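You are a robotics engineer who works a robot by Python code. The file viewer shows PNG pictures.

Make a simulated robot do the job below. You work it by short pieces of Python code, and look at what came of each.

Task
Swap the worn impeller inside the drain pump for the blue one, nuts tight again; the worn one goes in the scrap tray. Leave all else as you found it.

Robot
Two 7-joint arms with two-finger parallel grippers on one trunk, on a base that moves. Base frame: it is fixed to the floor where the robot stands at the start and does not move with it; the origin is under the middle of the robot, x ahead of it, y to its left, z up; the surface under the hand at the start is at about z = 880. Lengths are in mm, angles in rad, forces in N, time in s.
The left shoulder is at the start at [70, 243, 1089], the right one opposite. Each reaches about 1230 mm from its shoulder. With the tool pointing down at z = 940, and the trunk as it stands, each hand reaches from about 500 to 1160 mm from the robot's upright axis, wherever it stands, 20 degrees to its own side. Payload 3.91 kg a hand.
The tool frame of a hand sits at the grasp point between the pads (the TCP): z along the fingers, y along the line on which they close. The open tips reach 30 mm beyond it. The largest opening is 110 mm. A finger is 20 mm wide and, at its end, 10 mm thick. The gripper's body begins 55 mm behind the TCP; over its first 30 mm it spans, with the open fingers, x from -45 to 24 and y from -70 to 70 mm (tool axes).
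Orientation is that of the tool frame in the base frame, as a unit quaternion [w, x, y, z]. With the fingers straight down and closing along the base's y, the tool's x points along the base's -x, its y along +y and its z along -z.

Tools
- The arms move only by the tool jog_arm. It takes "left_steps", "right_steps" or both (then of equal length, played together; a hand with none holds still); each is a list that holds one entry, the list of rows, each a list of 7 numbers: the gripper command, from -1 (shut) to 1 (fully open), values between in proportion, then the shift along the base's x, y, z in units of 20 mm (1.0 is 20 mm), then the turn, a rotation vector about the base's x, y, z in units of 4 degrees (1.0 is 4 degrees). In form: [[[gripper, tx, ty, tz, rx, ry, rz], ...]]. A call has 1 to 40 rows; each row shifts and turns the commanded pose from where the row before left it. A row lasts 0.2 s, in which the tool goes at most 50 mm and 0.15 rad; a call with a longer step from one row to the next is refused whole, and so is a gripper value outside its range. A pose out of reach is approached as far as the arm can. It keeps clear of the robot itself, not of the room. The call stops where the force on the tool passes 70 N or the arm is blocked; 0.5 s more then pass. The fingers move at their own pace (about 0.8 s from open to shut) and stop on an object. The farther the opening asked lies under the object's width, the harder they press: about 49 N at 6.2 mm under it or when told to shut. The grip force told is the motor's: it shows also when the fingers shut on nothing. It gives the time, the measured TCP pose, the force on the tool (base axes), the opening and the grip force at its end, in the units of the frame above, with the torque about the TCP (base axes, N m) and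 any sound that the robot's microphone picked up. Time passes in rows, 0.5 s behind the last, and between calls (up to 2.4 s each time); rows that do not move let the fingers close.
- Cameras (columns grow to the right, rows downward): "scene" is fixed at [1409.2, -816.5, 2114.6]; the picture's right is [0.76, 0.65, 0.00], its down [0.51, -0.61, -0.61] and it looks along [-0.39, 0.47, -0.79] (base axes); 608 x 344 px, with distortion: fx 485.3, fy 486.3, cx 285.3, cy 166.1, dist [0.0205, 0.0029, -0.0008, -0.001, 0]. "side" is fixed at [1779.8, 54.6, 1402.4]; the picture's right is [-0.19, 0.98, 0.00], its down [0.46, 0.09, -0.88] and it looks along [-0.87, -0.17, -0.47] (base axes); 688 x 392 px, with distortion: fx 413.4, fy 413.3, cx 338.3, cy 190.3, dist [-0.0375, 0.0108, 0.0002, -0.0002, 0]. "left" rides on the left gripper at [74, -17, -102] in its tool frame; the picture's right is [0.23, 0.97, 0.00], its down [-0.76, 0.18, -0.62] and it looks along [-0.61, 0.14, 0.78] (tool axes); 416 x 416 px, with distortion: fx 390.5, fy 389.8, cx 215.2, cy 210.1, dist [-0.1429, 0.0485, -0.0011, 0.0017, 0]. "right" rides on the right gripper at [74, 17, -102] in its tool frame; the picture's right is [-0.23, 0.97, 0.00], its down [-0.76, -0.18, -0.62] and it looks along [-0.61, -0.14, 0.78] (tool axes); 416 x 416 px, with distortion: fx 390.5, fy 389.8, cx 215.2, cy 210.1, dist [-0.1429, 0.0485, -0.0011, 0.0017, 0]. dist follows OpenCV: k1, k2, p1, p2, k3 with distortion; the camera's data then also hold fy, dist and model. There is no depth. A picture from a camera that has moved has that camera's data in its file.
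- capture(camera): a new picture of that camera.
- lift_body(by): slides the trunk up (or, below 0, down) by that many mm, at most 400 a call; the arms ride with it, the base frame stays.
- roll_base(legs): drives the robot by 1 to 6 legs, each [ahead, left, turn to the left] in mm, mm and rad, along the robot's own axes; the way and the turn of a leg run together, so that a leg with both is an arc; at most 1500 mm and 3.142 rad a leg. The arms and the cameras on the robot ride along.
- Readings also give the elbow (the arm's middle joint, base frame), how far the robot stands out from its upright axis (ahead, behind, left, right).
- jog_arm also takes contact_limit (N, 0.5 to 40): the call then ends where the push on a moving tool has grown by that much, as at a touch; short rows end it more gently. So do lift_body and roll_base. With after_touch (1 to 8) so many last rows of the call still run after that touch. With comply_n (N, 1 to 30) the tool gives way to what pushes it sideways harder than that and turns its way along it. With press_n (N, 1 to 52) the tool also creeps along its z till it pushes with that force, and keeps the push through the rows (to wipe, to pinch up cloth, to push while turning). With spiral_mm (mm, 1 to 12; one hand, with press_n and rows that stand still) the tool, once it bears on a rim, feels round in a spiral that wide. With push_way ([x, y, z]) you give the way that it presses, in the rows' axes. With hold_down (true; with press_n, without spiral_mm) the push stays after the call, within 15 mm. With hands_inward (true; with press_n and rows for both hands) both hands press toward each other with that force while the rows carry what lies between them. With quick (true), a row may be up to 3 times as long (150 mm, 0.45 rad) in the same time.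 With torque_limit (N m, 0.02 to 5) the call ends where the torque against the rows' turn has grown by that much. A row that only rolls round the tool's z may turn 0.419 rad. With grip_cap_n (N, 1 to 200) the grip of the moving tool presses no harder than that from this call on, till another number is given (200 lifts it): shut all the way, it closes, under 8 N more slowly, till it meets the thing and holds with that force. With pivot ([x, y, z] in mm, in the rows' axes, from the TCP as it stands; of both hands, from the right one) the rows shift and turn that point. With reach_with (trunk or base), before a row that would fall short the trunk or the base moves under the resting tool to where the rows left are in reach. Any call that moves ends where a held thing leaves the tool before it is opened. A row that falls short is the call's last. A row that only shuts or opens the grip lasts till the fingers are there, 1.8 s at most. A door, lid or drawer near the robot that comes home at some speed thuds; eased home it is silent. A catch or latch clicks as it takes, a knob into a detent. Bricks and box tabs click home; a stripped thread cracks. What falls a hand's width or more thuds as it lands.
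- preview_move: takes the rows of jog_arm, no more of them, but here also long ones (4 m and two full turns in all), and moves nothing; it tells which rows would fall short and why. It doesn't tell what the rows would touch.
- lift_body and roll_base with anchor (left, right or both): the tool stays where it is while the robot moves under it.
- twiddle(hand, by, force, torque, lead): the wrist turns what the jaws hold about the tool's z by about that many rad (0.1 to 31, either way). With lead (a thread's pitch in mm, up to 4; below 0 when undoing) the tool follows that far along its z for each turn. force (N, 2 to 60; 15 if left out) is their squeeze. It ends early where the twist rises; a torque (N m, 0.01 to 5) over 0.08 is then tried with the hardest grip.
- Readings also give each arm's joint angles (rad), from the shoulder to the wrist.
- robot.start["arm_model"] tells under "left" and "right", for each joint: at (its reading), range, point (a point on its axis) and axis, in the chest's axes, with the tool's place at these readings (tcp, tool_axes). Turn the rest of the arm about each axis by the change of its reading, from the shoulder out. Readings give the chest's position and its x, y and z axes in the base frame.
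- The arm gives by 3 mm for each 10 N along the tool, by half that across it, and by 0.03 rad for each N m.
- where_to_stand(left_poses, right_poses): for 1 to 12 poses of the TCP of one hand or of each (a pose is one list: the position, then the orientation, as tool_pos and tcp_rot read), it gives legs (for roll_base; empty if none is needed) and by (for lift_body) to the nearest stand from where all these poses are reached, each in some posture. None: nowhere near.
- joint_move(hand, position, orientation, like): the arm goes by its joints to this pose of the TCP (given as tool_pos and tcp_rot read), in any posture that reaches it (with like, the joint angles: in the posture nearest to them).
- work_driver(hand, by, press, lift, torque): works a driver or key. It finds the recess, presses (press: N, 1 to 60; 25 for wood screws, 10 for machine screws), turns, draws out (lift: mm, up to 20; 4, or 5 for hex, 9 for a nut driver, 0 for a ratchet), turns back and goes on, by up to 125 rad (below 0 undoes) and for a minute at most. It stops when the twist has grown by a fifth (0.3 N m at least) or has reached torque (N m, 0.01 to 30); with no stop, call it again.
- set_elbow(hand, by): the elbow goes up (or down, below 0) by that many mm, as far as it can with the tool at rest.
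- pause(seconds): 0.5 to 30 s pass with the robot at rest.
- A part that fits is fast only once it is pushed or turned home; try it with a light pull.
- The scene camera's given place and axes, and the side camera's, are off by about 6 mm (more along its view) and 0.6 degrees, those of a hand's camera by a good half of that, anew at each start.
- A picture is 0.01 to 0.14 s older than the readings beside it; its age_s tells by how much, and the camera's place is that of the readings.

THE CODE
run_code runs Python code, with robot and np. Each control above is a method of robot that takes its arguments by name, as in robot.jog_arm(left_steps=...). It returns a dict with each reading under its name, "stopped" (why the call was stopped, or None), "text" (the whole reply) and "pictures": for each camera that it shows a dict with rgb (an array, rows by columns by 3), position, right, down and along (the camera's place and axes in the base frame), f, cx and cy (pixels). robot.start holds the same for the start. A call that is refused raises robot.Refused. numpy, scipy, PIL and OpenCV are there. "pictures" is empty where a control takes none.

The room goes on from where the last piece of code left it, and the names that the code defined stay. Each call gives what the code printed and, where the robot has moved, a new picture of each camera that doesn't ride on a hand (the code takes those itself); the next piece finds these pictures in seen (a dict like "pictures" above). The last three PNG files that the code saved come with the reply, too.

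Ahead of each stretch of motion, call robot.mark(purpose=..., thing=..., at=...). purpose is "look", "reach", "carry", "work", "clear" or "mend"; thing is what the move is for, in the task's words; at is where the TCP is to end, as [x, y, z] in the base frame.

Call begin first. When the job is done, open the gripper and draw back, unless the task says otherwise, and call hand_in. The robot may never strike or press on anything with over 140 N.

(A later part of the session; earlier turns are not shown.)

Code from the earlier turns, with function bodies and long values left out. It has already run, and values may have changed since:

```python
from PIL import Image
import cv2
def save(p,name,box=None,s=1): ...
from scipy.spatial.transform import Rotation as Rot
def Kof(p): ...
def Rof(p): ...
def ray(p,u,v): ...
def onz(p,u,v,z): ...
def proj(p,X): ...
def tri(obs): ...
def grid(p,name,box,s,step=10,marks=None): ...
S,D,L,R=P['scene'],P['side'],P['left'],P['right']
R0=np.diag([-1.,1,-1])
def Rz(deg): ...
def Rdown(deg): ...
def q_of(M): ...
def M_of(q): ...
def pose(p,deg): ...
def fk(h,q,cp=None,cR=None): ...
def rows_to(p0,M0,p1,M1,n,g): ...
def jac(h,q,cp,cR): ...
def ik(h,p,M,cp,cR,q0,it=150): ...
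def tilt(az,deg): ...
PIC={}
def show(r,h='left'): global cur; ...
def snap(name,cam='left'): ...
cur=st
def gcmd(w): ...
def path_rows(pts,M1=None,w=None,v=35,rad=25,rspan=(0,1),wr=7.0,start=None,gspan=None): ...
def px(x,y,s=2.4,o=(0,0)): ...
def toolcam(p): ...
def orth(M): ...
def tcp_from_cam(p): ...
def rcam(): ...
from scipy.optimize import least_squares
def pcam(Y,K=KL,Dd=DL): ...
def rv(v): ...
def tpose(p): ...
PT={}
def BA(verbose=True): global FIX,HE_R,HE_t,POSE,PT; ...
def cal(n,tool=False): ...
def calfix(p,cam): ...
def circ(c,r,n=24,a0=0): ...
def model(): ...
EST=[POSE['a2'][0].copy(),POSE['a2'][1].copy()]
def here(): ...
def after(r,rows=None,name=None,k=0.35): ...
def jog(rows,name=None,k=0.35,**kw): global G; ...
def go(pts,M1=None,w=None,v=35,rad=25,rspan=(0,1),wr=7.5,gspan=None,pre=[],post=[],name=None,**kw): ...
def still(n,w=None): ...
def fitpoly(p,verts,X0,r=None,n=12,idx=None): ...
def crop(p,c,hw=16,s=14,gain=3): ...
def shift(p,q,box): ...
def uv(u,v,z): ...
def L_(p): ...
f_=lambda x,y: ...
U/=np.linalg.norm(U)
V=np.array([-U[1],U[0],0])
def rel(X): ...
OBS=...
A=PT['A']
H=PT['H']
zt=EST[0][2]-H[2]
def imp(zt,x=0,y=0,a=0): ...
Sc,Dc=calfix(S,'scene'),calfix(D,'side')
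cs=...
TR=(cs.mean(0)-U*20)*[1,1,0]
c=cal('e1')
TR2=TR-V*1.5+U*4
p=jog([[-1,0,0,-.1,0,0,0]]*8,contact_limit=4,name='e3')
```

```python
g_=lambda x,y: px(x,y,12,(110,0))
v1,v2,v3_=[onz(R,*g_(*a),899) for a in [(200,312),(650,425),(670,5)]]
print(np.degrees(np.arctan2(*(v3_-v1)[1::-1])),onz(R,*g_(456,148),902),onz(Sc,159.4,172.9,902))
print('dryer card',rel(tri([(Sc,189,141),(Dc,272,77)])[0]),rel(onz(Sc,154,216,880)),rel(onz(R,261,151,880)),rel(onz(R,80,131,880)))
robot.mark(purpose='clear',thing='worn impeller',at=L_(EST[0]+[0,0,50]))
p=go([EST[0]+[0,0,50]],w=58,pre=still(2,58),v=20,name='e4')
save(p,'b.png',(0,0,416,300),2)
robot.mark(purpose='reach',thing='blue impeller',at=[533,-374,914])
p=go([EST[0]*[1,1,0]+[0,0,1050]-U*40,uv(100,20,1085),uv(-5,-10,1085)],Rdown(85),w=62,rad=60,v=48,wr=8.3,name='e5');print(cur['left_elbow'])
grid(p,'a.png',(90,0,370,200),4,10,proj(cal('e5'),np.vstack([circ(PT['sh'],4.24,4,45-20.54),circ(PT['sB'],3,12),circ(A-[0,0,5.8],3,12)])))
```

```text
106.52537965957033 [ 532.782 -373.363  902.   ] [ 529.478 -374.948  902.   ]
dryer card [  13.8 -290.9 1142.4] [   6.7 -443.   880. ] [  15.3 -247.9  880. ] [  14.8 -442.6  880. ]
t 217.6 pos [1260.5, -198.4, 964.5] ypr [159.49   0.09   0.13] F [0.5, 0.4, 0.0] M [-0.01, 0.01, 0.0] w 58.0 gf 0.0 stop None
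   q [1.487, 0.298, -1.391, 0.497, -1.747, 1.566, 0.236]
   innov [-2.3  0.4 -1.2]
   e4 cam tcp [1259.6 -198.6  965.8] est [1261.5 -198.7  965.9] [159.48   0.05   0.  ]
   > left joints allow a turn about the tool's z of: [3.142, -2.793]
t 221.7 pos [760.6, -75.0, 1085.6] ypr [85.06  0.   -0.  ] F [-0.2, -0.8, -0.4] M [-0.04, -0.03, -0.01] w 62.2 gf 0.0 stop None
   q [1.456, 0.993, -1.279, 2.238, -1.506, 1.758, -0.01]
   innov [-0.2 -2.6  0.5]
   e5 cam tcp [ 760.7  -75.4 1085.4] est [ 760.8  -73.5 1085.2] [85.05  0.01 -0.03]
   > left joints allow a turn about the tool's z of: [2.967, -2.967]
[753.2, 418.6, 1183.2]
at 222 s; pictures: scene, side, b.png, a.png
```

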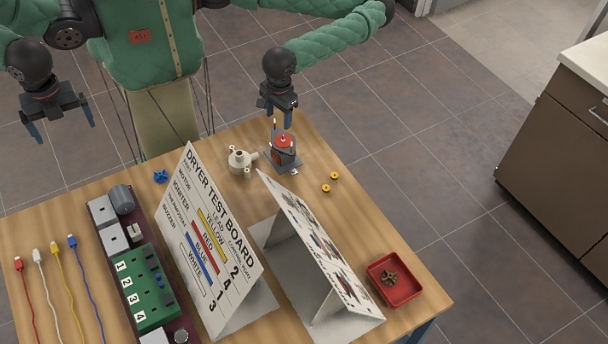

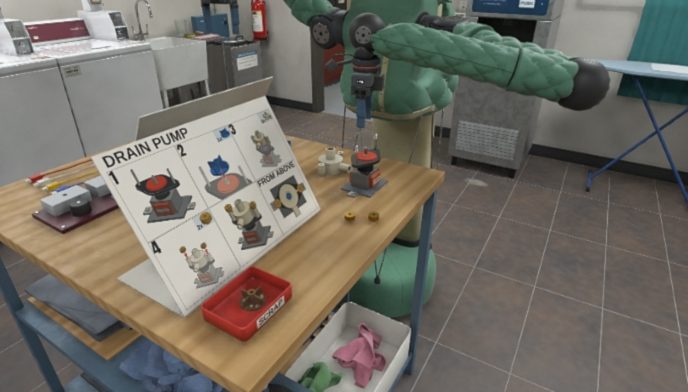

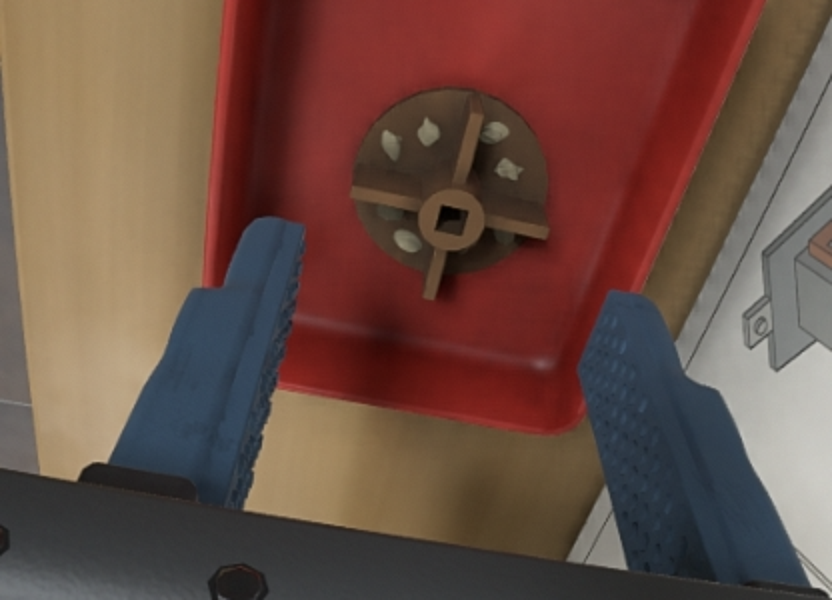

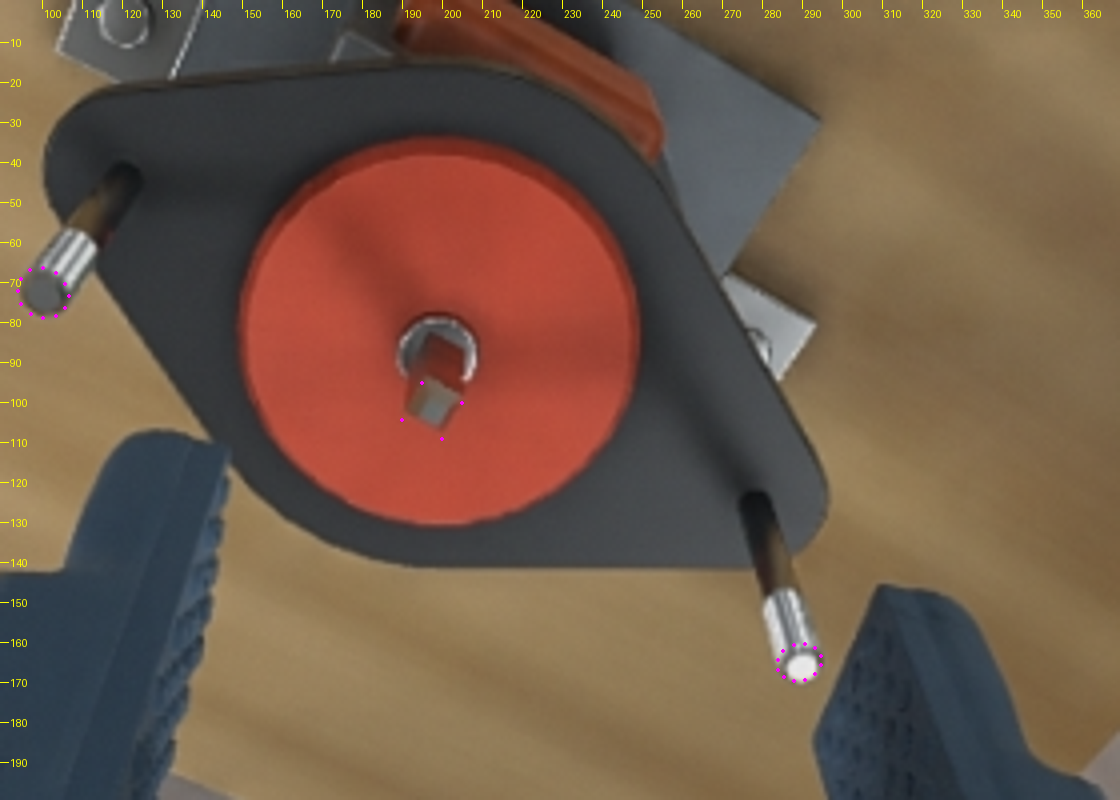

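```python
EST[0]=tpose(PIC['e5'])[0]
p=go([uv(-105,-220,1060),[532,-373.5,975]],Rdown(106.5),rad=90,v=45,name='f1');print(cur['left_elbow'])
c=cal('f1');BL=np.array([532,-373.5,903.])
def impw(X,a): return np.vstack([circ(X-[0,0,21.7],23.7,24),circ(X,7.6,12),circ(X-[0,0,4],23.3,4,a),circ(X,4.67,4,45+a)])
grid(p,'a.png',(150,20,300,170),7,10,proj(c,impw(BL,106.5)))
```

```text
t 224.7 pos [534.2, -371.7, 975.2] ypr [106.42  -0.05  -0.32] F [-0.1, 0.4, 0.5] M [0.0, 0.02, -0.01] w 62.2 gf 0.0 stop None
   q [1.393, 0.278, -1.496, 2.133, -1.712, 1.677, 0.958]
   innov [ 1.5  2.2 -0.1]
   f1 cam tcp [ 532.9 -370.9  974.7] est [ 532.5 -372.7  975. ] [106.43   0.03  -0.12]
   > left joints allow a turn about the tool's z of: [3.84, -2.094]
[810.2, 44.7, 1119.6]
at 225 s; pictures: scene, side, a.png
```

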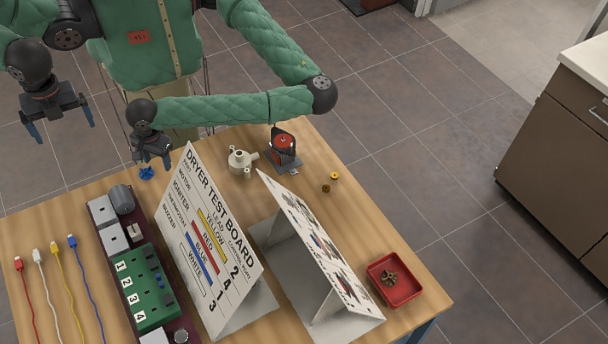

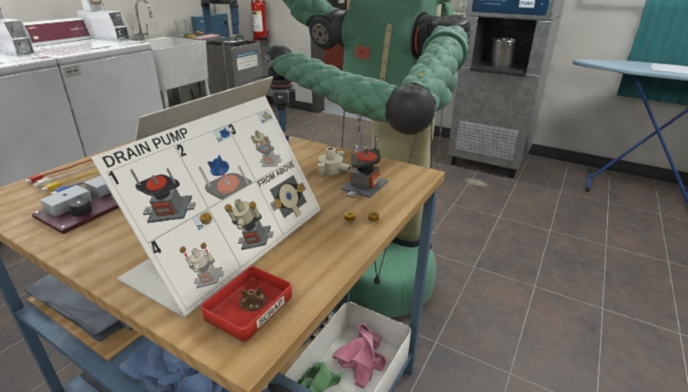

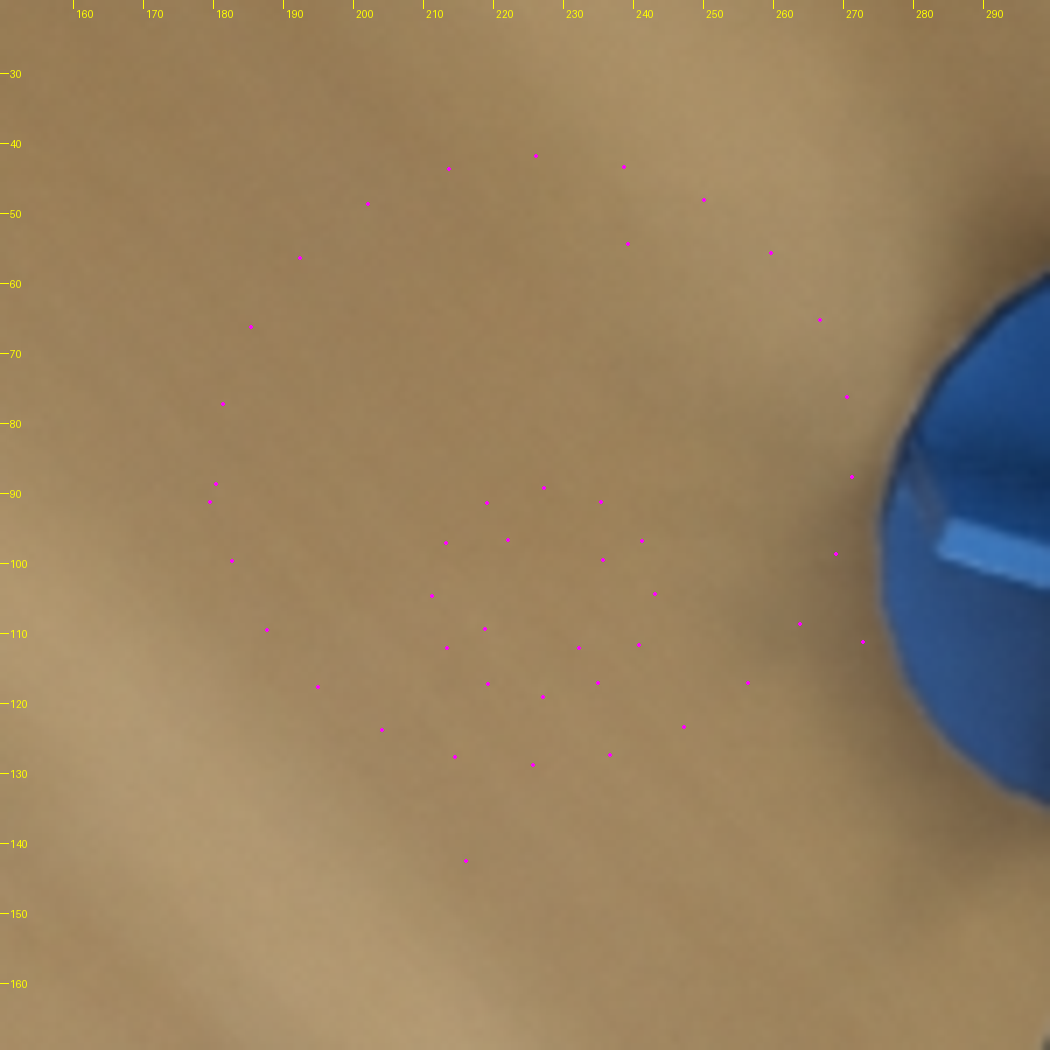

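```python
p=snap('f1b');save(p,'a.png',None,2.4)
s=robot.capture(camera='scene')['pictures']['scene']
im=np.vstack([np.asarray(S['rgb'])[120:344,0:400],np.asarray(s['rgb'])[120:344,0:400]]).astype(np.uint8)
Image.fromarray(im).resize((1000,1120),Image.BICUBIC).save('b.png')
grid(p,'c.png',(260,35,400,175),7,10)
print(cur['text'])
```

```text
time_s: 224.7
left_tool_pos: [534.2, -371.7, 975.2]
left_tcp_rot: [0.002, 0.801, -0.599, 0.002]
left_force: [-0.1, 0.4, 0.5]
left_moment: [0.0, 0.02, -0.01]
left_gripper_width: 62.2
left_finger_force: 0.0
left_joint angles: [1.393, 0.278, -1.496, 2.133, -1.712, 1.677, 0.958]
left_elbow: [810.2, 44.7, 1119.6]
right_tool_pos: [509.0, -560.0, 1265.3]
right_tcp_rot: [0.0, 0.2, 0.98, 0.001]
right_force: [0.3, 0.3, 0.4]
right_moment: [0.01, -0.03, -0.02]
right_gripper_width: 109.9
right_finger_force: 0.1
right_joint angles: [-0.201, 2.283, 0.468, 2.194, 2.248, -1.318, 0.78]
right_elbow: [35.1, -703.8, 1559.5]
left joints allow a turn about the tool's z of: [3.84, -2.094]
trunk travel left (down, up): [-654.0, 286.0]
robot x, y, heading: [124.3, -50.3, -0.402]
stands out: [683.0, 270.0, 429.0, 744.0]
chest position: [132.6, -52.7, 1208.6]
chest axes: [[0.9198, -0.3923, -0.0078], [0.3923, 0.9198, 0.0027], [0.0061, -0.0055, 1.0]]
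at 225 s; pictures: a.png, b.png, c.png
```

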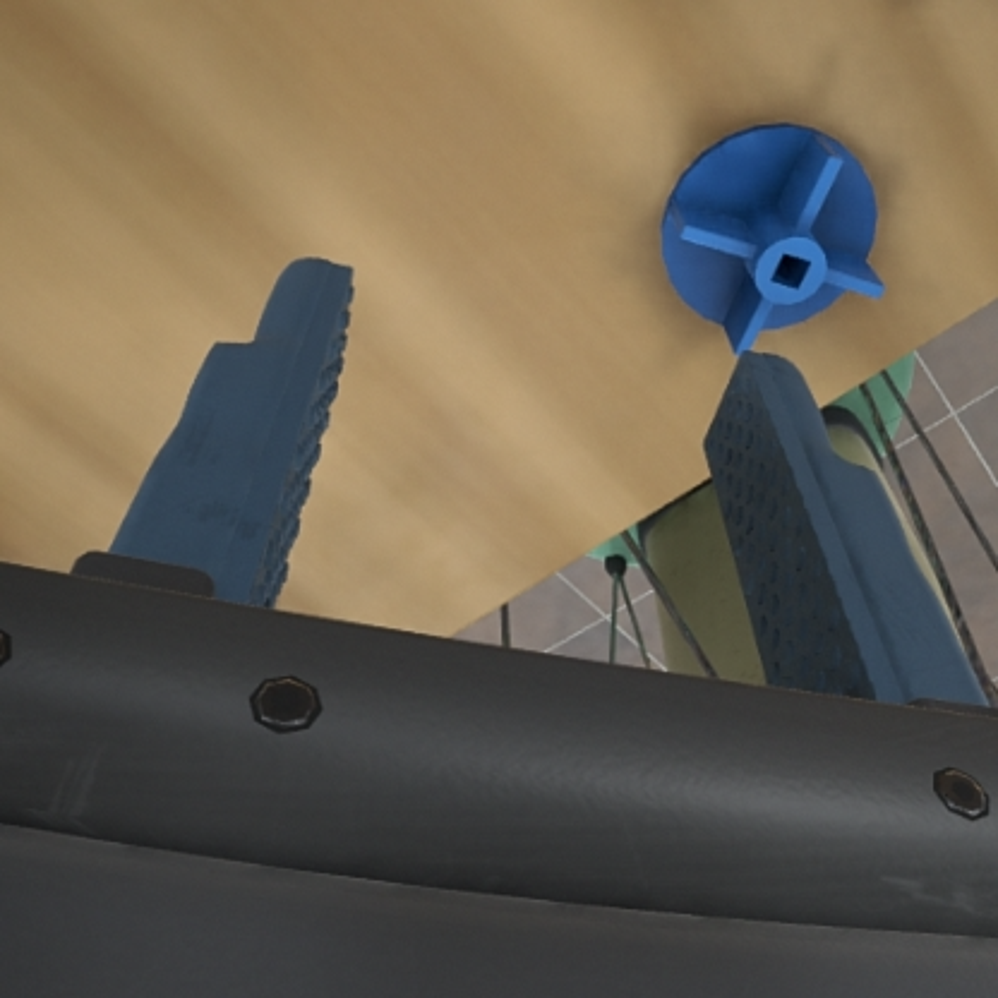

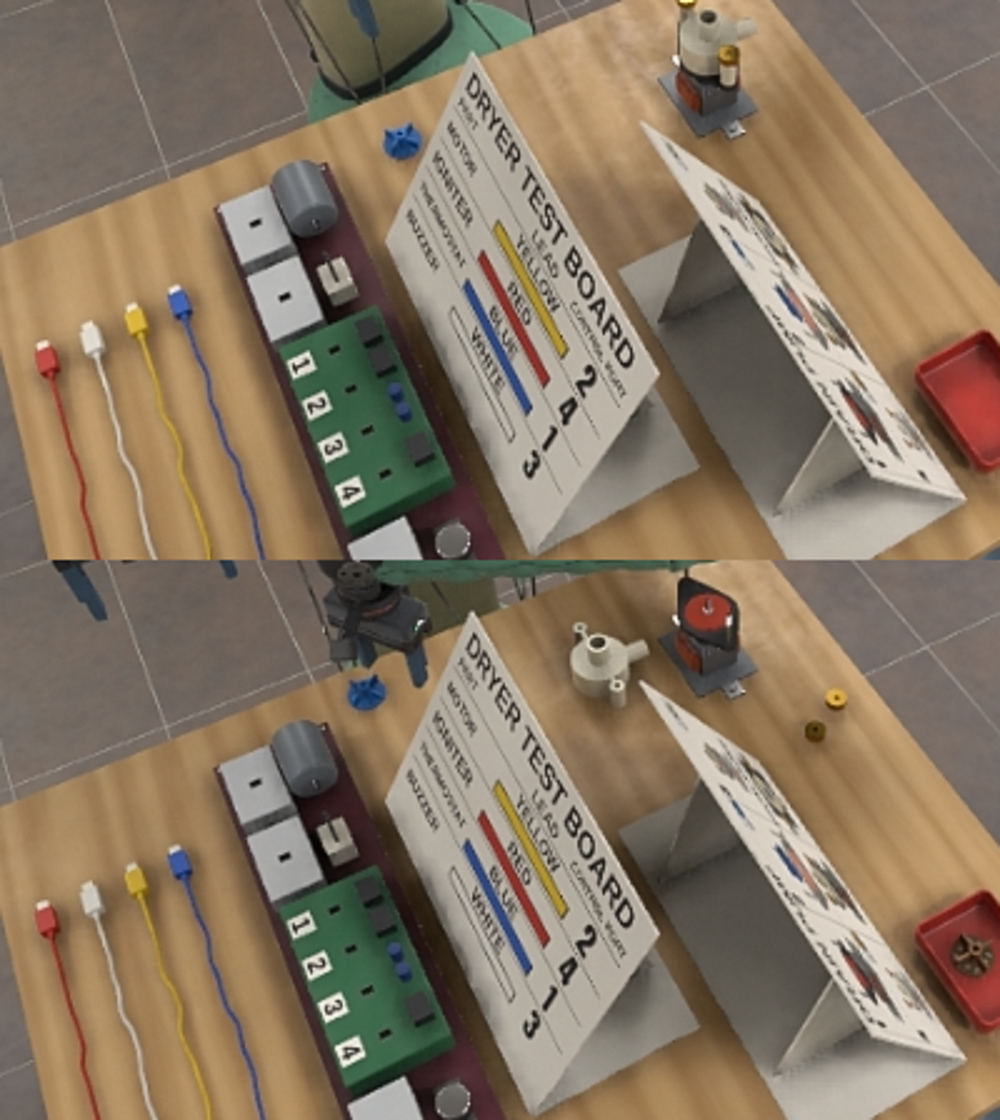

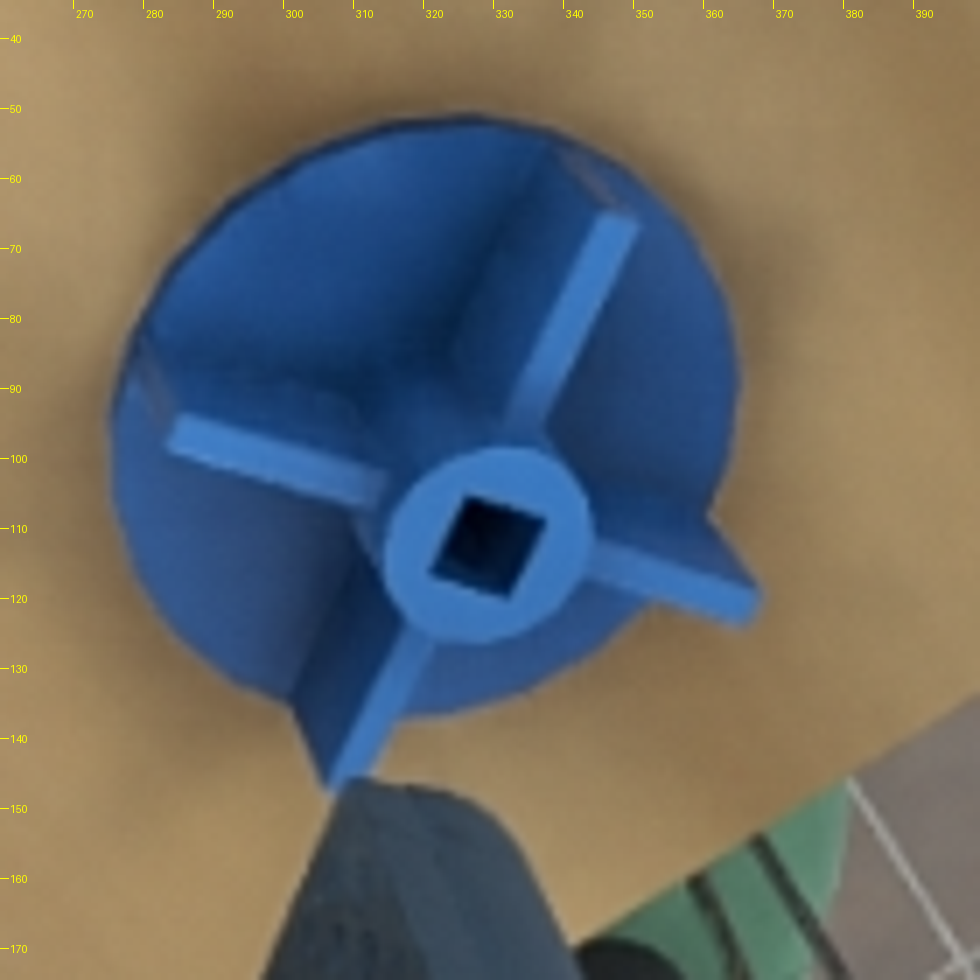

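```python
f_=lambda x,y: px(x,y,7,(260,35))
c=cal('f1b');zH=903.0
BL=onz(c,*f_(489,547),zH);w1,w2,w3=[onz(c,*f_(*a),zH-4) for a in [(174,431),(756,609),(622,217)]]
az=np.degrees(np.arctan2(*(w1-w2)[1::-1]));print(BL,(w1+w2)/2,np.linalg.norm(w1-w2),az,np.degrees(np.arctan2(*(BL-w3)[1::-1])))
YB=az+90;EST[0]=tpose(PIC['f1b'])[0]
robot.mark(purpose='reach',thing='blue impeller',at=L_([BL[0],BL[1],915]))
e0,M0=here()
r=robot.set_elbow(hand='left',by=70);after(r,name='f2');print(r['left_elbow']);EST[0]=(EST[0]+e0)/2
p=go([[BL[0],BL[1],950]],Rdown(YB),v=20,name='f3');print(cur['left_elbow'])
grid(p,'a.png',(150,30,300,180),7,10,proj(cal('f3'),impw(BL,YB)))
```

```text
[ 486.633 -394.624  903.   ] [ 486.794 -394.702  899.   ] 46.01322262178675 13.18653282283229 103.27758684715364
t 225.9 pos [534.7, -372.6, 976.0] ypr [106.42  -0.02  -0.16] F [0.2, -0.7, -0.7] M [0.03, -0.02, 0.01] w 62.2 gf 0.0 stop None
   q [1.546, 0.276, -1.632, 2.131, -1.637, 1.522, 0.974]
   f2 cam tcp [ 534.2 -372.5  975.3] est [ 534.5 -372.6  975.6] [106.32   0.01  -0.2 ]
[817.9, 45.4, 1196.9]
t 227.8 pos [485.5, -394.6, 948.2] ypr [103.32   0.11   0.23] F [-0.3, -0.8, 0.5] M [0.03, 0.01, -0.02] w 62.2 gf 0.0 stop None
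   q [1.513, 0.18, -1.663, 2.121, -1.676, 1.515, 1.011]
   innov [-1.  -0.2 -1.8]
   f3 cam tcp [ 485.8 -395.1  948.3] est [ 486.3 -394.7  949.4] [103.23   0.05   0.08]
   > left joints allow a turn about the tool's z of: [4.014, -2.094]
[803.0, -5.7, 1176.5]
at 228 s; pictures: scene, side, a.png
```

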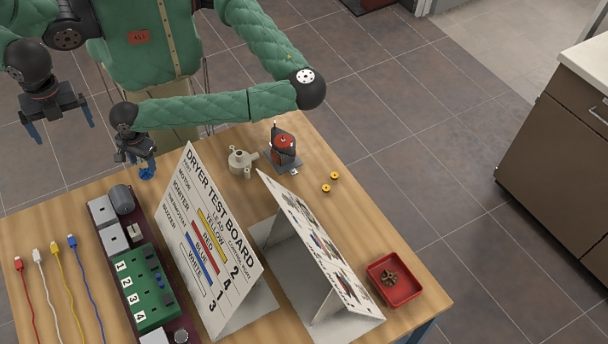

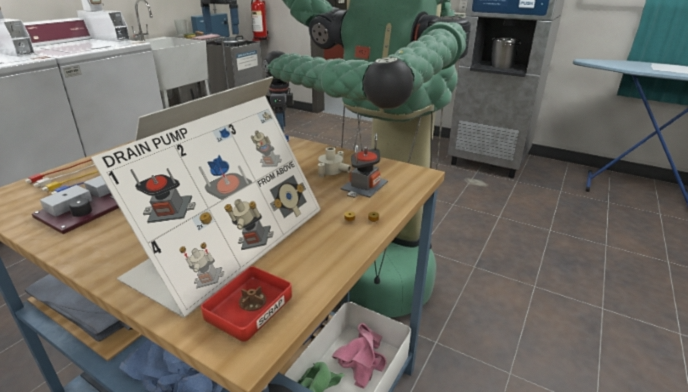

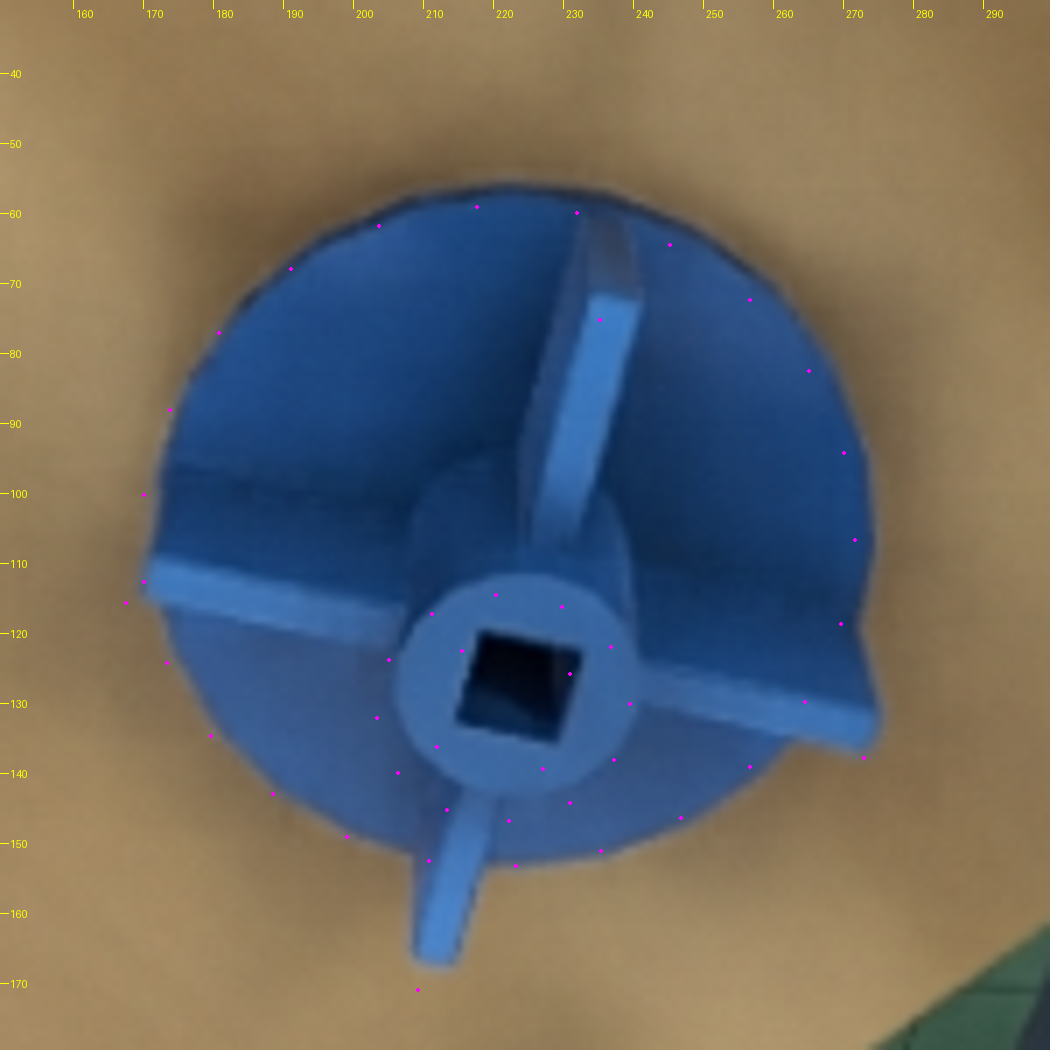

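```python
def fitimp(t,pts,z0):
    # pts: hub, vane +x (top), vane -y (left), vane -x (bottom), vane +y (right)
    def f(x):
        a=np.radians(x[3]+np.array([0,-90,180,90]))
        X=np.vstack([[x[0],x[1],x[2]],np.c_[x[0]+23.1*np.cos(a),x[1]+23.1*np.sin(a),x[2]+4+0*a]])
        return (proj(t,X)-np.array(pts)).ravel()
    s=least_squares(f,[0,0,z0,0]);return s.x,np.abs(s.fun).max()
t=cal('d3',True)
print('d2',fitimp(t,[px(x,y,4,(90,0)) for x,y in [(540,512.5),(594,297),(334,451),(491,669),(739,538)]],52),(H-POSE['d2'][0])@POSE['d2'][1])
print('d3',fitimp(t,[px(x,y,4.5,(110,40)) for x,y in [(515,613),(590,320),(226,529),(451,802),(790,637)]],12))
x,e=fitimp(t,[px(x,y,7,(150,30)) for x,y in [(519,686),(615,296),(146,578),(434,964),(878,731)]],48);print(x,e)
tg=EST[0]+EST[1]@np.array([x[0],x[1],x[2]-12.3]);print(tg)
p=go([tg],Rdown(103.2-x[3]),v=10,contact_limit=8,name='f4')
grid(p,'a.png',(110,40,350,260),4.5,10,proj(t,imp(12.3)))
```

```text
d2 (array([-0.487,  0.629, 50.485,  0.218]), np.float64(0.2973500619360152)) [-1.796  0.961 52.971]
d3 (array([ 0.706, -0.75 , 10.771, -0.217]), np.float64(0.23560540353096826))
[ 1.605 -0.378 46.22  -0.062] 0.2320430647594094
[ 486.989 -396.14   915.458]
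t 229.7 pos [485.1, -394.3, 915.3] ypr [103.24  -0.16   0.02] F [0.6, 0.1, 0.3] M [0.01, 0.01, 0.01] w 62.2 gf 0.1 stop None
   q [1.48, 0.18, -1.703, 2.112, -1.735, 1.492, 1.009]
   innov [-1.5  2.1  0.2]
   f4 cam tcp [ 485.9 -393.8  915.9] est [ 486.5 -395.4  915.5] [103.27  -0.06  -0.01]
   > left joints allow a turn about the tool's z of: [4.014, -2.094]
at 230 s; pictures: scene, side, a.png
```

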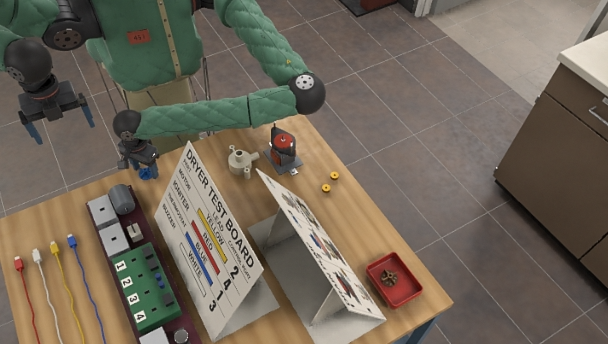

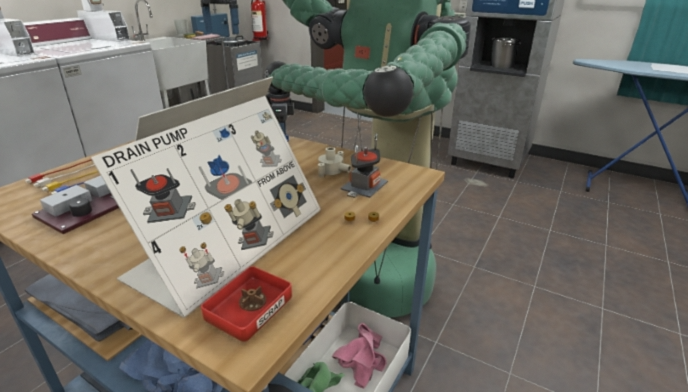

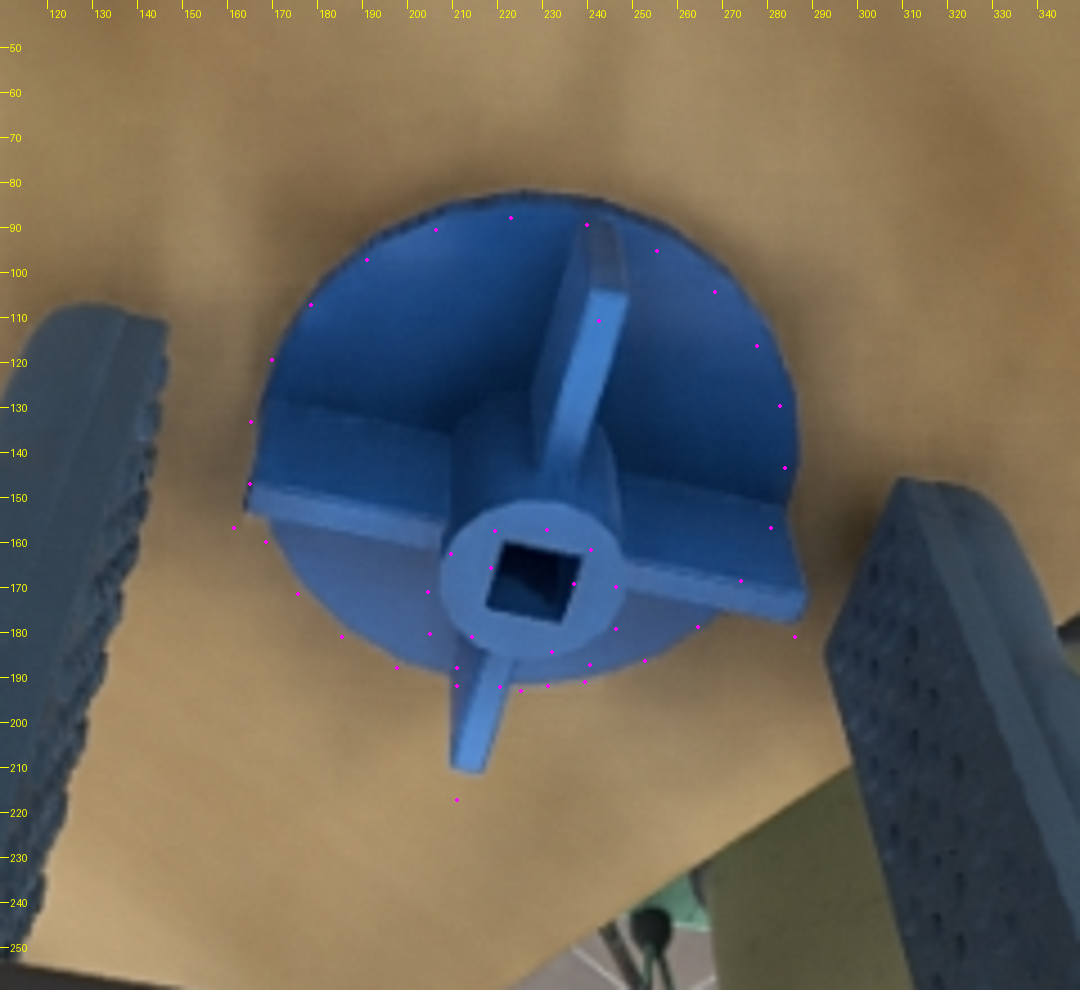

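```python
x,e=fitimp(t,[px(x,y,4.5,(110,40)) for x,y in [(534,582),(610,290),(248,500),(468,770),(802,607)]],12);print(x,e)
xr,e=fitimp(t,[px(x,y,4.2,(110,20)) for x,y in [(491,655),(561,379),(218,576),(428,833),(745,677)]],12);print(xr,e)
d=EST[1]@np.array([x[0]-0.75,x[1],x[2]-10.8])/20;print(d*20)
p=jog([[gcmd(52),*map(float,d),0,0,0]]+still(3,0),name='f5')
grid(p,'a.png',(110,20,350,260),4.2,10,proj(t,imp(zt)))
```

```text
[ 1.839  0.526 14.033 -0.142] 0.37439338797133814
[ 1.332 -0.173 10.251 -0.166] 0.3931215563926571
[-0.259 -1.181 -3.234]
t 230.8 pos [485.1, -394.4, 914.3] ypr [103.07  -0.05   0.25] F [0.4, 0.7, 4.8] M [-0.02, -0.02, 0.01] w 45.5 gf 49.5 stop None
   q [1.478, 0.176, -1.705, 2.107, -1.735, 1.492, 1.007]
   innov [-1.2  1.8  2.2]
   f5 cam tcp [ 485.  -395.1  914.7] est [ 485.8 -396.   913.1] [103.23  -0.07   0.06]
   > left_mean force: [0.36, 1.37, 4.39]
   > left joints allow a turn about the tool's z of: [4.014, -2.094]
at 231 s; pictures: scene, side, a.png
```

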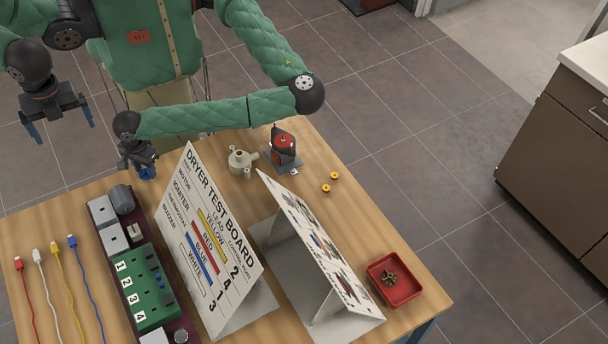

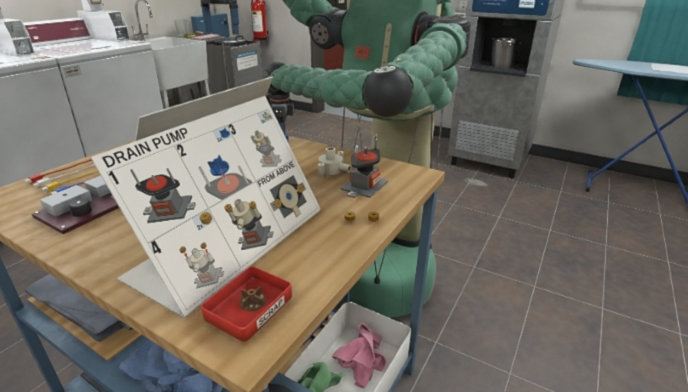

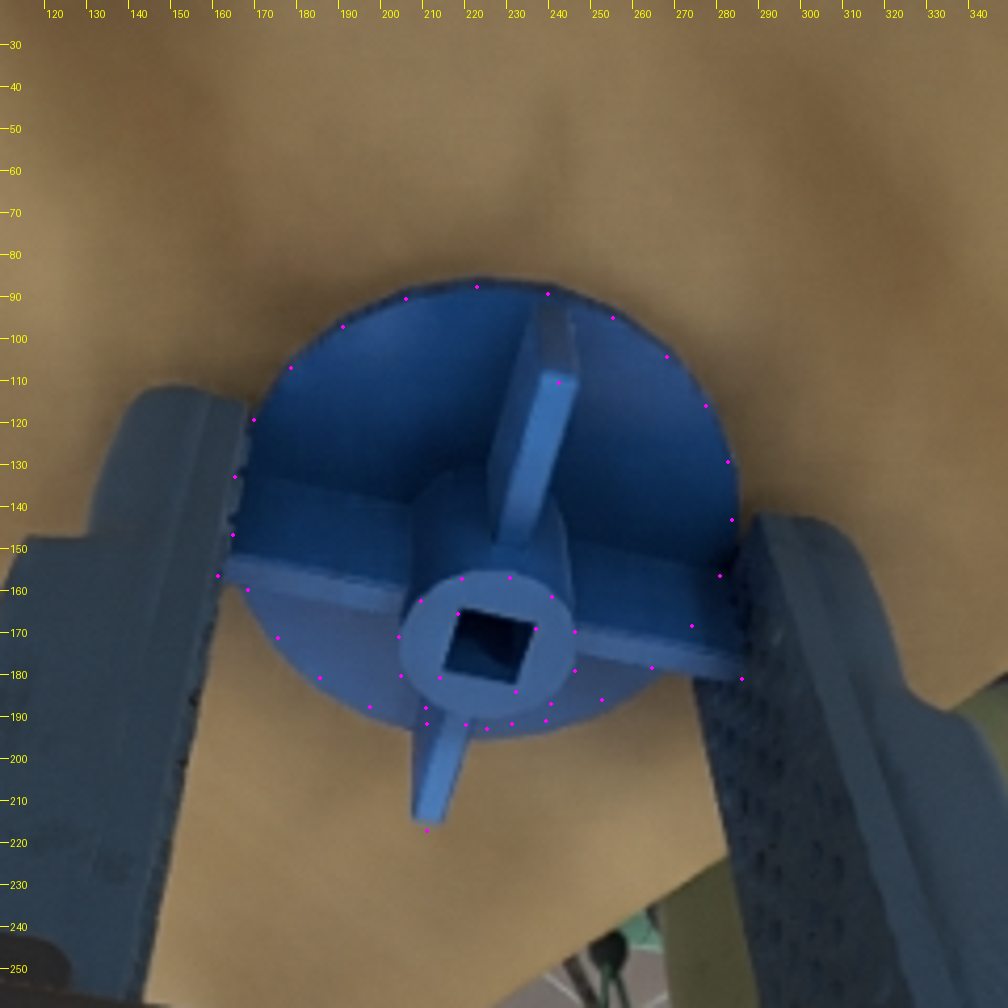

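```python
robot.mark(purpose='carry',thing='blue impeller',at=L_([H[0],H[1],1006]))
EST[0]=np.array([485.2,-395.2,913.2])
p=go([EST[0]+[0,0,75],uv(-105,-215,1062),[H[0],H[1],1072],[H[0],H[1],1040]],Rdown(159.4),rad=55,v=42,rspan=(0.3,0.9),name='g1')
def blend(a,b,name,box,s):
    x=cv2.cvtColor(np.asarray(PIC[a]['rgb']).astype(np.uint8),cv2.COLOR_RGB2GRAY);y=cv2.cvtColor(np.asarray(PIC[b]['rgb']).astype(np.uint8),cv2.COLOR_RGB2GRAY)
    grid({'rgb':np.clip(np.dstack([x,y,y])*1.6,0,255)},name,box,s)
def pumpm(): return np.vstack([circ([H[0],H[1],964.3],29,24),circ(PT['sB'],2,8),circ([A[0],A[1],1011.2],2,8),circ([A[0],A[1],964.3],2.6,8)])
grid(p,'a.png',(110,0,350,280),3.8,10,proj(cal('g1'),pumpm()))
grid(PIC['d6'],'b.png',(110,0,350,280),3.8,10,proj(cal('d6'),pumpm()))
```

```text
t 234.8 pos [773.9, -65.5, 1038.0] ypr [159.72  -0.21  -0.15] F [-0.1, 0.3, 0.8] M [0.02, 0.03, -0.03] w 45.5 gf 48.7 stop None
   q [1.616, 1.037, -1.566, 2.231, -1.536, 1.585, 1.243]
   innov [ 1.   0.4 -1.9]
   g1 cam tcp [ 772.6  -65.2 1038.2] est [ 772.6  -65.6 1039.3] [159.5   -0.06  -0.07]
   > left joints allow a turn about the tool's z of: [4.189, -1.745]
at 235 s; pictures: scene, side, a.png, b.png
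```

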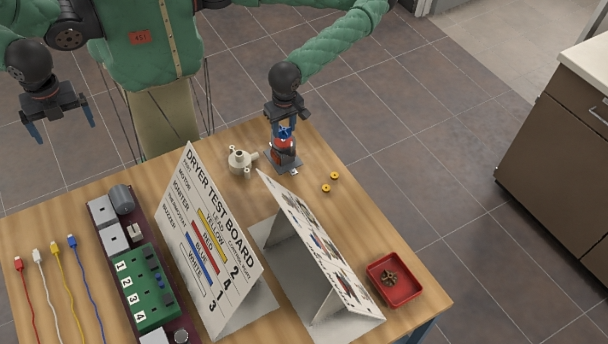

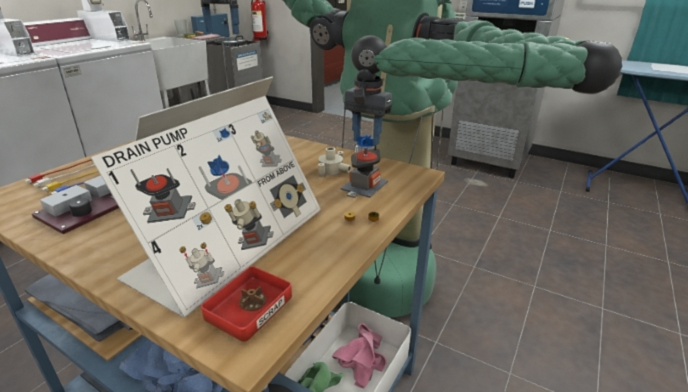

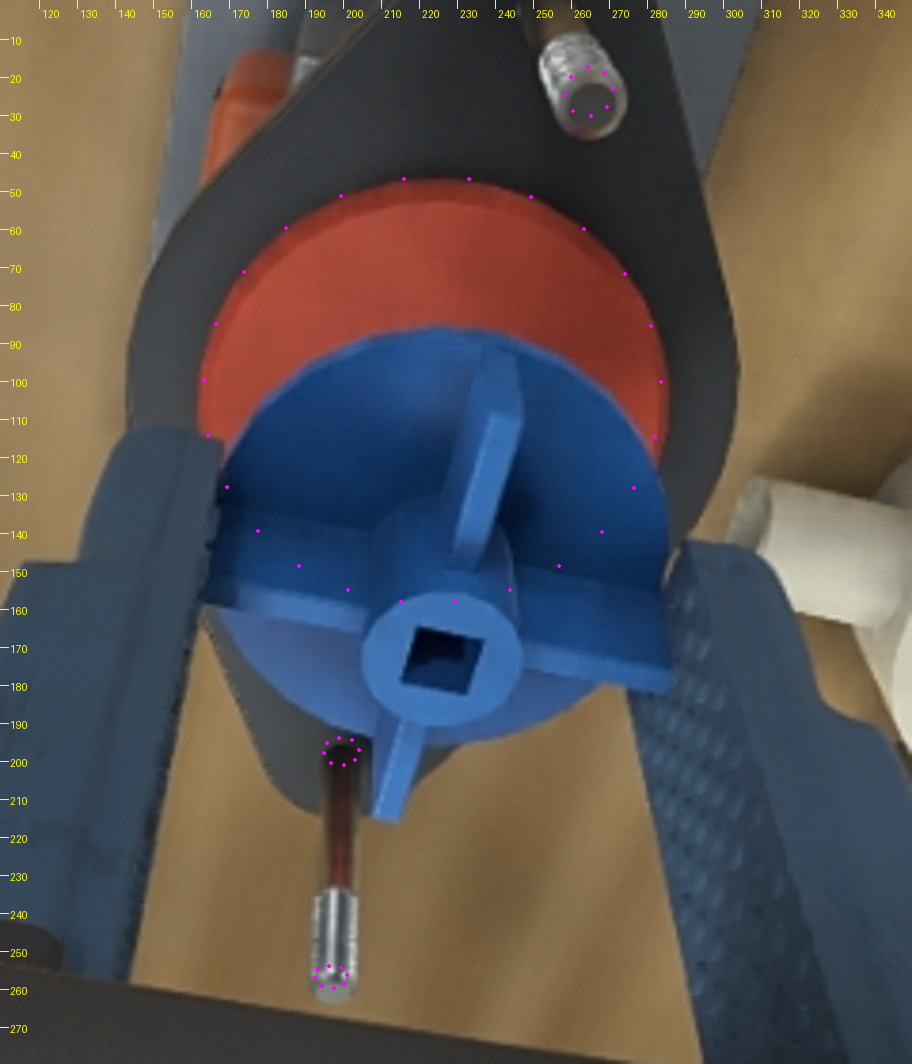

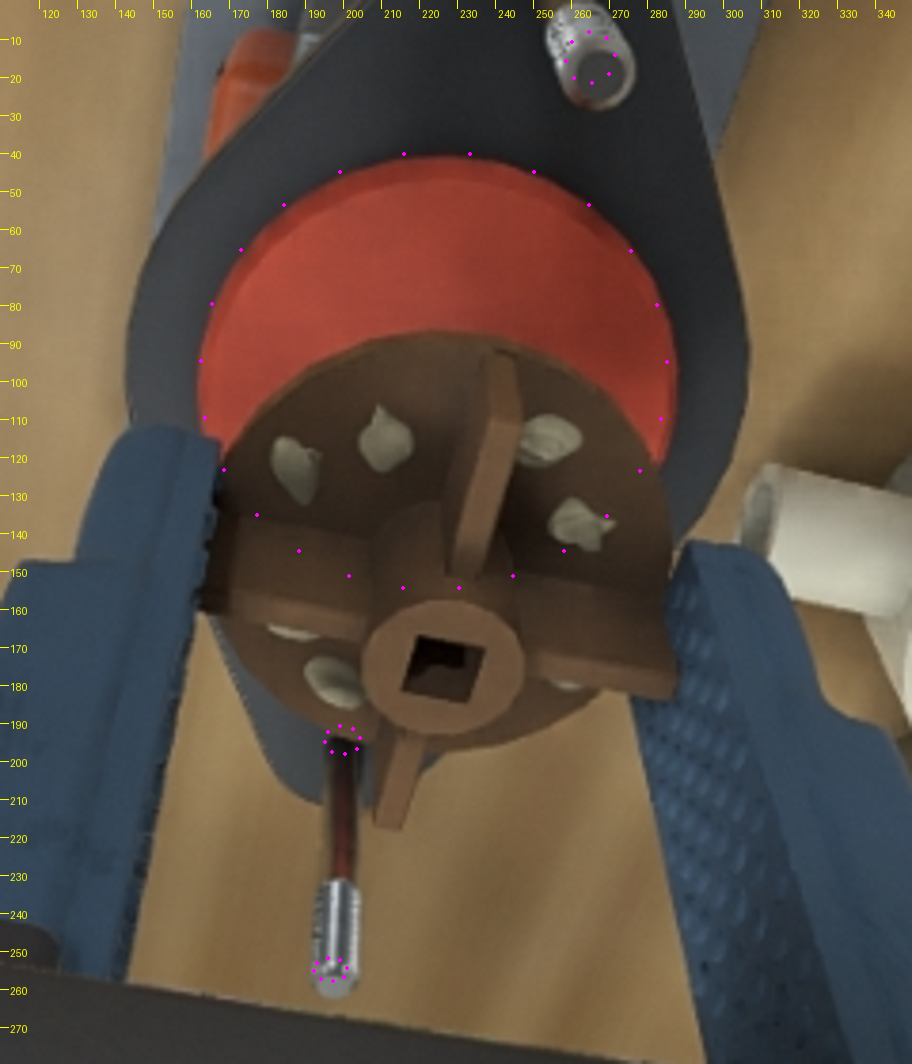

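```python
def pnp(name,obs,sr=0.15):
    tp,tR=tpose(PIC[name]);X=np.array([o[0] for o in obs]);uv_=np.array([o[1] for o in obs])
    def f(e):
        return np.r_[((pcam(((X-tp-e[:3])@(rv(e[3:])@tR)-HE_t)@HE_R)-uv_)/0.3).ravel(),e[:3]/0.8,e[3:]/sr]
    s=least_squares(f,np.zeros(6));return tp+s.x[:3],rv(s.x[3:])@tR,s.fun[:-6]*0.3
f_=lambda x,y: px(x,y,3.8,(110,0))
OBS+=[('g1','sB',*f_(591,104)),('g1','sA',*f_(333,990)),('d6','sB',*f_(601,73)),('d6','sA',*f_(335,985)),
('d4','sB',*px(713,134,4.2,(110,20))),('d4','sh',*px(491,646,4.2,(110,20))),('d3','sB',*px(745,52,4.5,(110,40))),('d3','sh',*px(514,601,4.5,(110,40))),('d3','H',*px(515,613,4.5,(110,40))),
('e5','sA',*px(802,667,4,(90,0))),('e5','sB',*px(43,293,4,(90,0))),('e5','sh',*px(432,408,4,(90,0)))]
BA();A=PT['A'];B=PT['B'];I=PT['I'];H=PT['H'];sh=PT['sh']
for n in ['d3','d4','d6','g1']: print(n,POSE[n][0],(sh-POSE[n][0])@POSE[n][1],Rot.from_matrix(POSE[n][1]@R0.T).as_euler('zyx',degrees=True))
t=cal('g1',True)
for z in (11.5,12,12.5,13,13.5,14): print(z,onz(t,*f_(443,669),z),onz(t,*f_(442,661),z))
print(fitimp(t,[f_(*a) for a in [(442,661),(506,413),(199,593),(386,821),(671,680)]],12))
```

```text
he [-0.448 -4.167 -0.788 -0.206 -0.116  0.056] [0.492 0.325 0.722 0.09  0.132 0.099] fg [-0.461  0.732  0.045] cost 20.00919482034297
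A [ 719.9  -46.1 1017.1] [0.3 0.4 1. ]
B [ 819.3  -83.4 1017.2] [0.4 0.5 1. ]
H [772.1 -66.2 993.6] [0.3 0.3 0.9]
I [ 772.2  -65.8 1030.7] [0.2 0.3 0.8]
c [636.6 153.7 878.5] [0.8 0.9 1.7]
k1 [ 874.6 -295.2 1144. ] [1.3 1.  1.4]
k2 [ 928.3 -153.9  884.3] [1.5 1.2 1.9]
sA [ 719.9  -46.7 1013.1] [0.4 0.4 0.8]
sB [ 818.9  -83.6 1012.2] [0.3 0.3 0.8]
sh [772.2 -66.2 991.8] [0.3 0.3 0.8]
t1 [709.5 -42.2 885.9] [0.3 0.4 1.3]
t2 [834.7 -89.6 886.6] [0.6 0.6 1.6]
[] [-0.3  0.2  0.2 -1.   0.7  0.  -0.8 -0.1 -0.4  0.5  0.1 -0.1 -0.6  0.3]
d3 [ 771.542  -66.716 1004.691] [ 0.434 -0.69  12.879] [159.517   0.04    0.262]
d4 [ 771.586  -65.737 1004.249] [ 0.734  0.2   12.432] [159.461   0.105   0.086]
d6 [ 770.737  -65.024 1035.531] [ 1.875  0.668 43.709] [159.489   0.103   0.19 ]
g1 [ 773.615  -65.588 1038.034] [-1.35   0.925 46.216] [159.627  -0.189  -0.22 ]
11.5 [ 0.372  0.117 11.5  ] [ 1.208 -0.188 11.5  ]
12 [ 0.052  0.21  12.   ] [ 0.892 -0.096 12.   ]
12.5 [-0.268  0.303 12.5  ] [ 0.575 -0.004 12.5  ]
13 [-0.588  0.396 13.   ] [ 0.259  0.087 13.   ]
13.5 [-0.908  0.489 13.5  ] [-0.058  0.179 13.5  ]
14 [-1.228  0.582 14.   ] [-0.374  0.271 14.   ]
(array([ 1.014, -0.161, 11.961, -0.316]), np.float64(0.5572271105847619))
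at 235 s; pictures: none, as the robot has not moved
```

```python
EST[0],EST[1]=POSE['g1'][0].copy(),POSE['g1'][1].copy()
bore=np.array([0.75,-0.05,37.2]);Mg=Rdown(159.35)
tg=sh+[0,0,2.5]-Mg@bore;print(tg)
p=go([tg],Mg,v=3,contact_limit=4,name='g2')
def track(a,b,uv_,hw=9,sr=14):
    ga,gb=[cv2.cvtColor(np.asarray(PIC[n]['rgb']).astype(np.uint8),cv2.COLOR_RGB2GRAY).astype(np.float32) for n in(a,b)]
    T=cv2.getRectSubPix(ga,(2*hw+1,2*hw+1),tuple(map(float,uv_)));S_=cv2.getRectSubPix(gb,(2*(hw+sr)+1,)*2,tuple(map(float,uv_)))
    _,mx,_,l=cv2.minMaxLoc(cv2.matchTemplate(S_,T,cv2.TM_CCOEFF_NORMED))
    W=np.array([[1,0,l[0]],[0,1,l[1]]],np.float32);cc,W=cv2.findTransformECC(T,S_,W,cv2.MOTION_TRANSLATION,(3,100,1e-6),None,1)
    return np.array(uv_)+W[:,2]-sr,cc
ub,c1=track('g1','g2',f_(591,104));print(ub,c1)
a_,b_,e=pnp('g2',[(PT['sB'],ub)]);print(a_,(sh-a_)@b_,e)
POSE['g2']=(a_,b_)
grid(p,'a.png',(110,0,350,280),3.8,10,proj(cal('g2'),pumpm()))
```

```text
[ 771.461  -65.945 1031.515]
t 236.6 pos [770.3, -65.6, 1032.1] ypr [159.38  -0.09  -0.13] F [0.6, -1.0, -0.2] M [0.04, 0.02, 0.0] w 45.5 gf 48.9 stop None
   q [1.607, 1.035, -1.569, 2.236, -1.543, 1.581, 1.246]
   innov [-1.   0.   0.6]
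   g2 cam tcp [ 770.7  -66.3 1032.1] est [ 771.1  -65.9 1031.7] [159.38  -0.03  -0.04]
   > left joints allow a turn about the tool's z of: [4.189, -1.745]
[265.76   22.808] 0.9380820346753839
[ 771.027  -65.855 1031.964] [ 1.107 -0.167 40.151] [-0.006 -0.022]
at 237 s; pictures: scene, side, a.png
```

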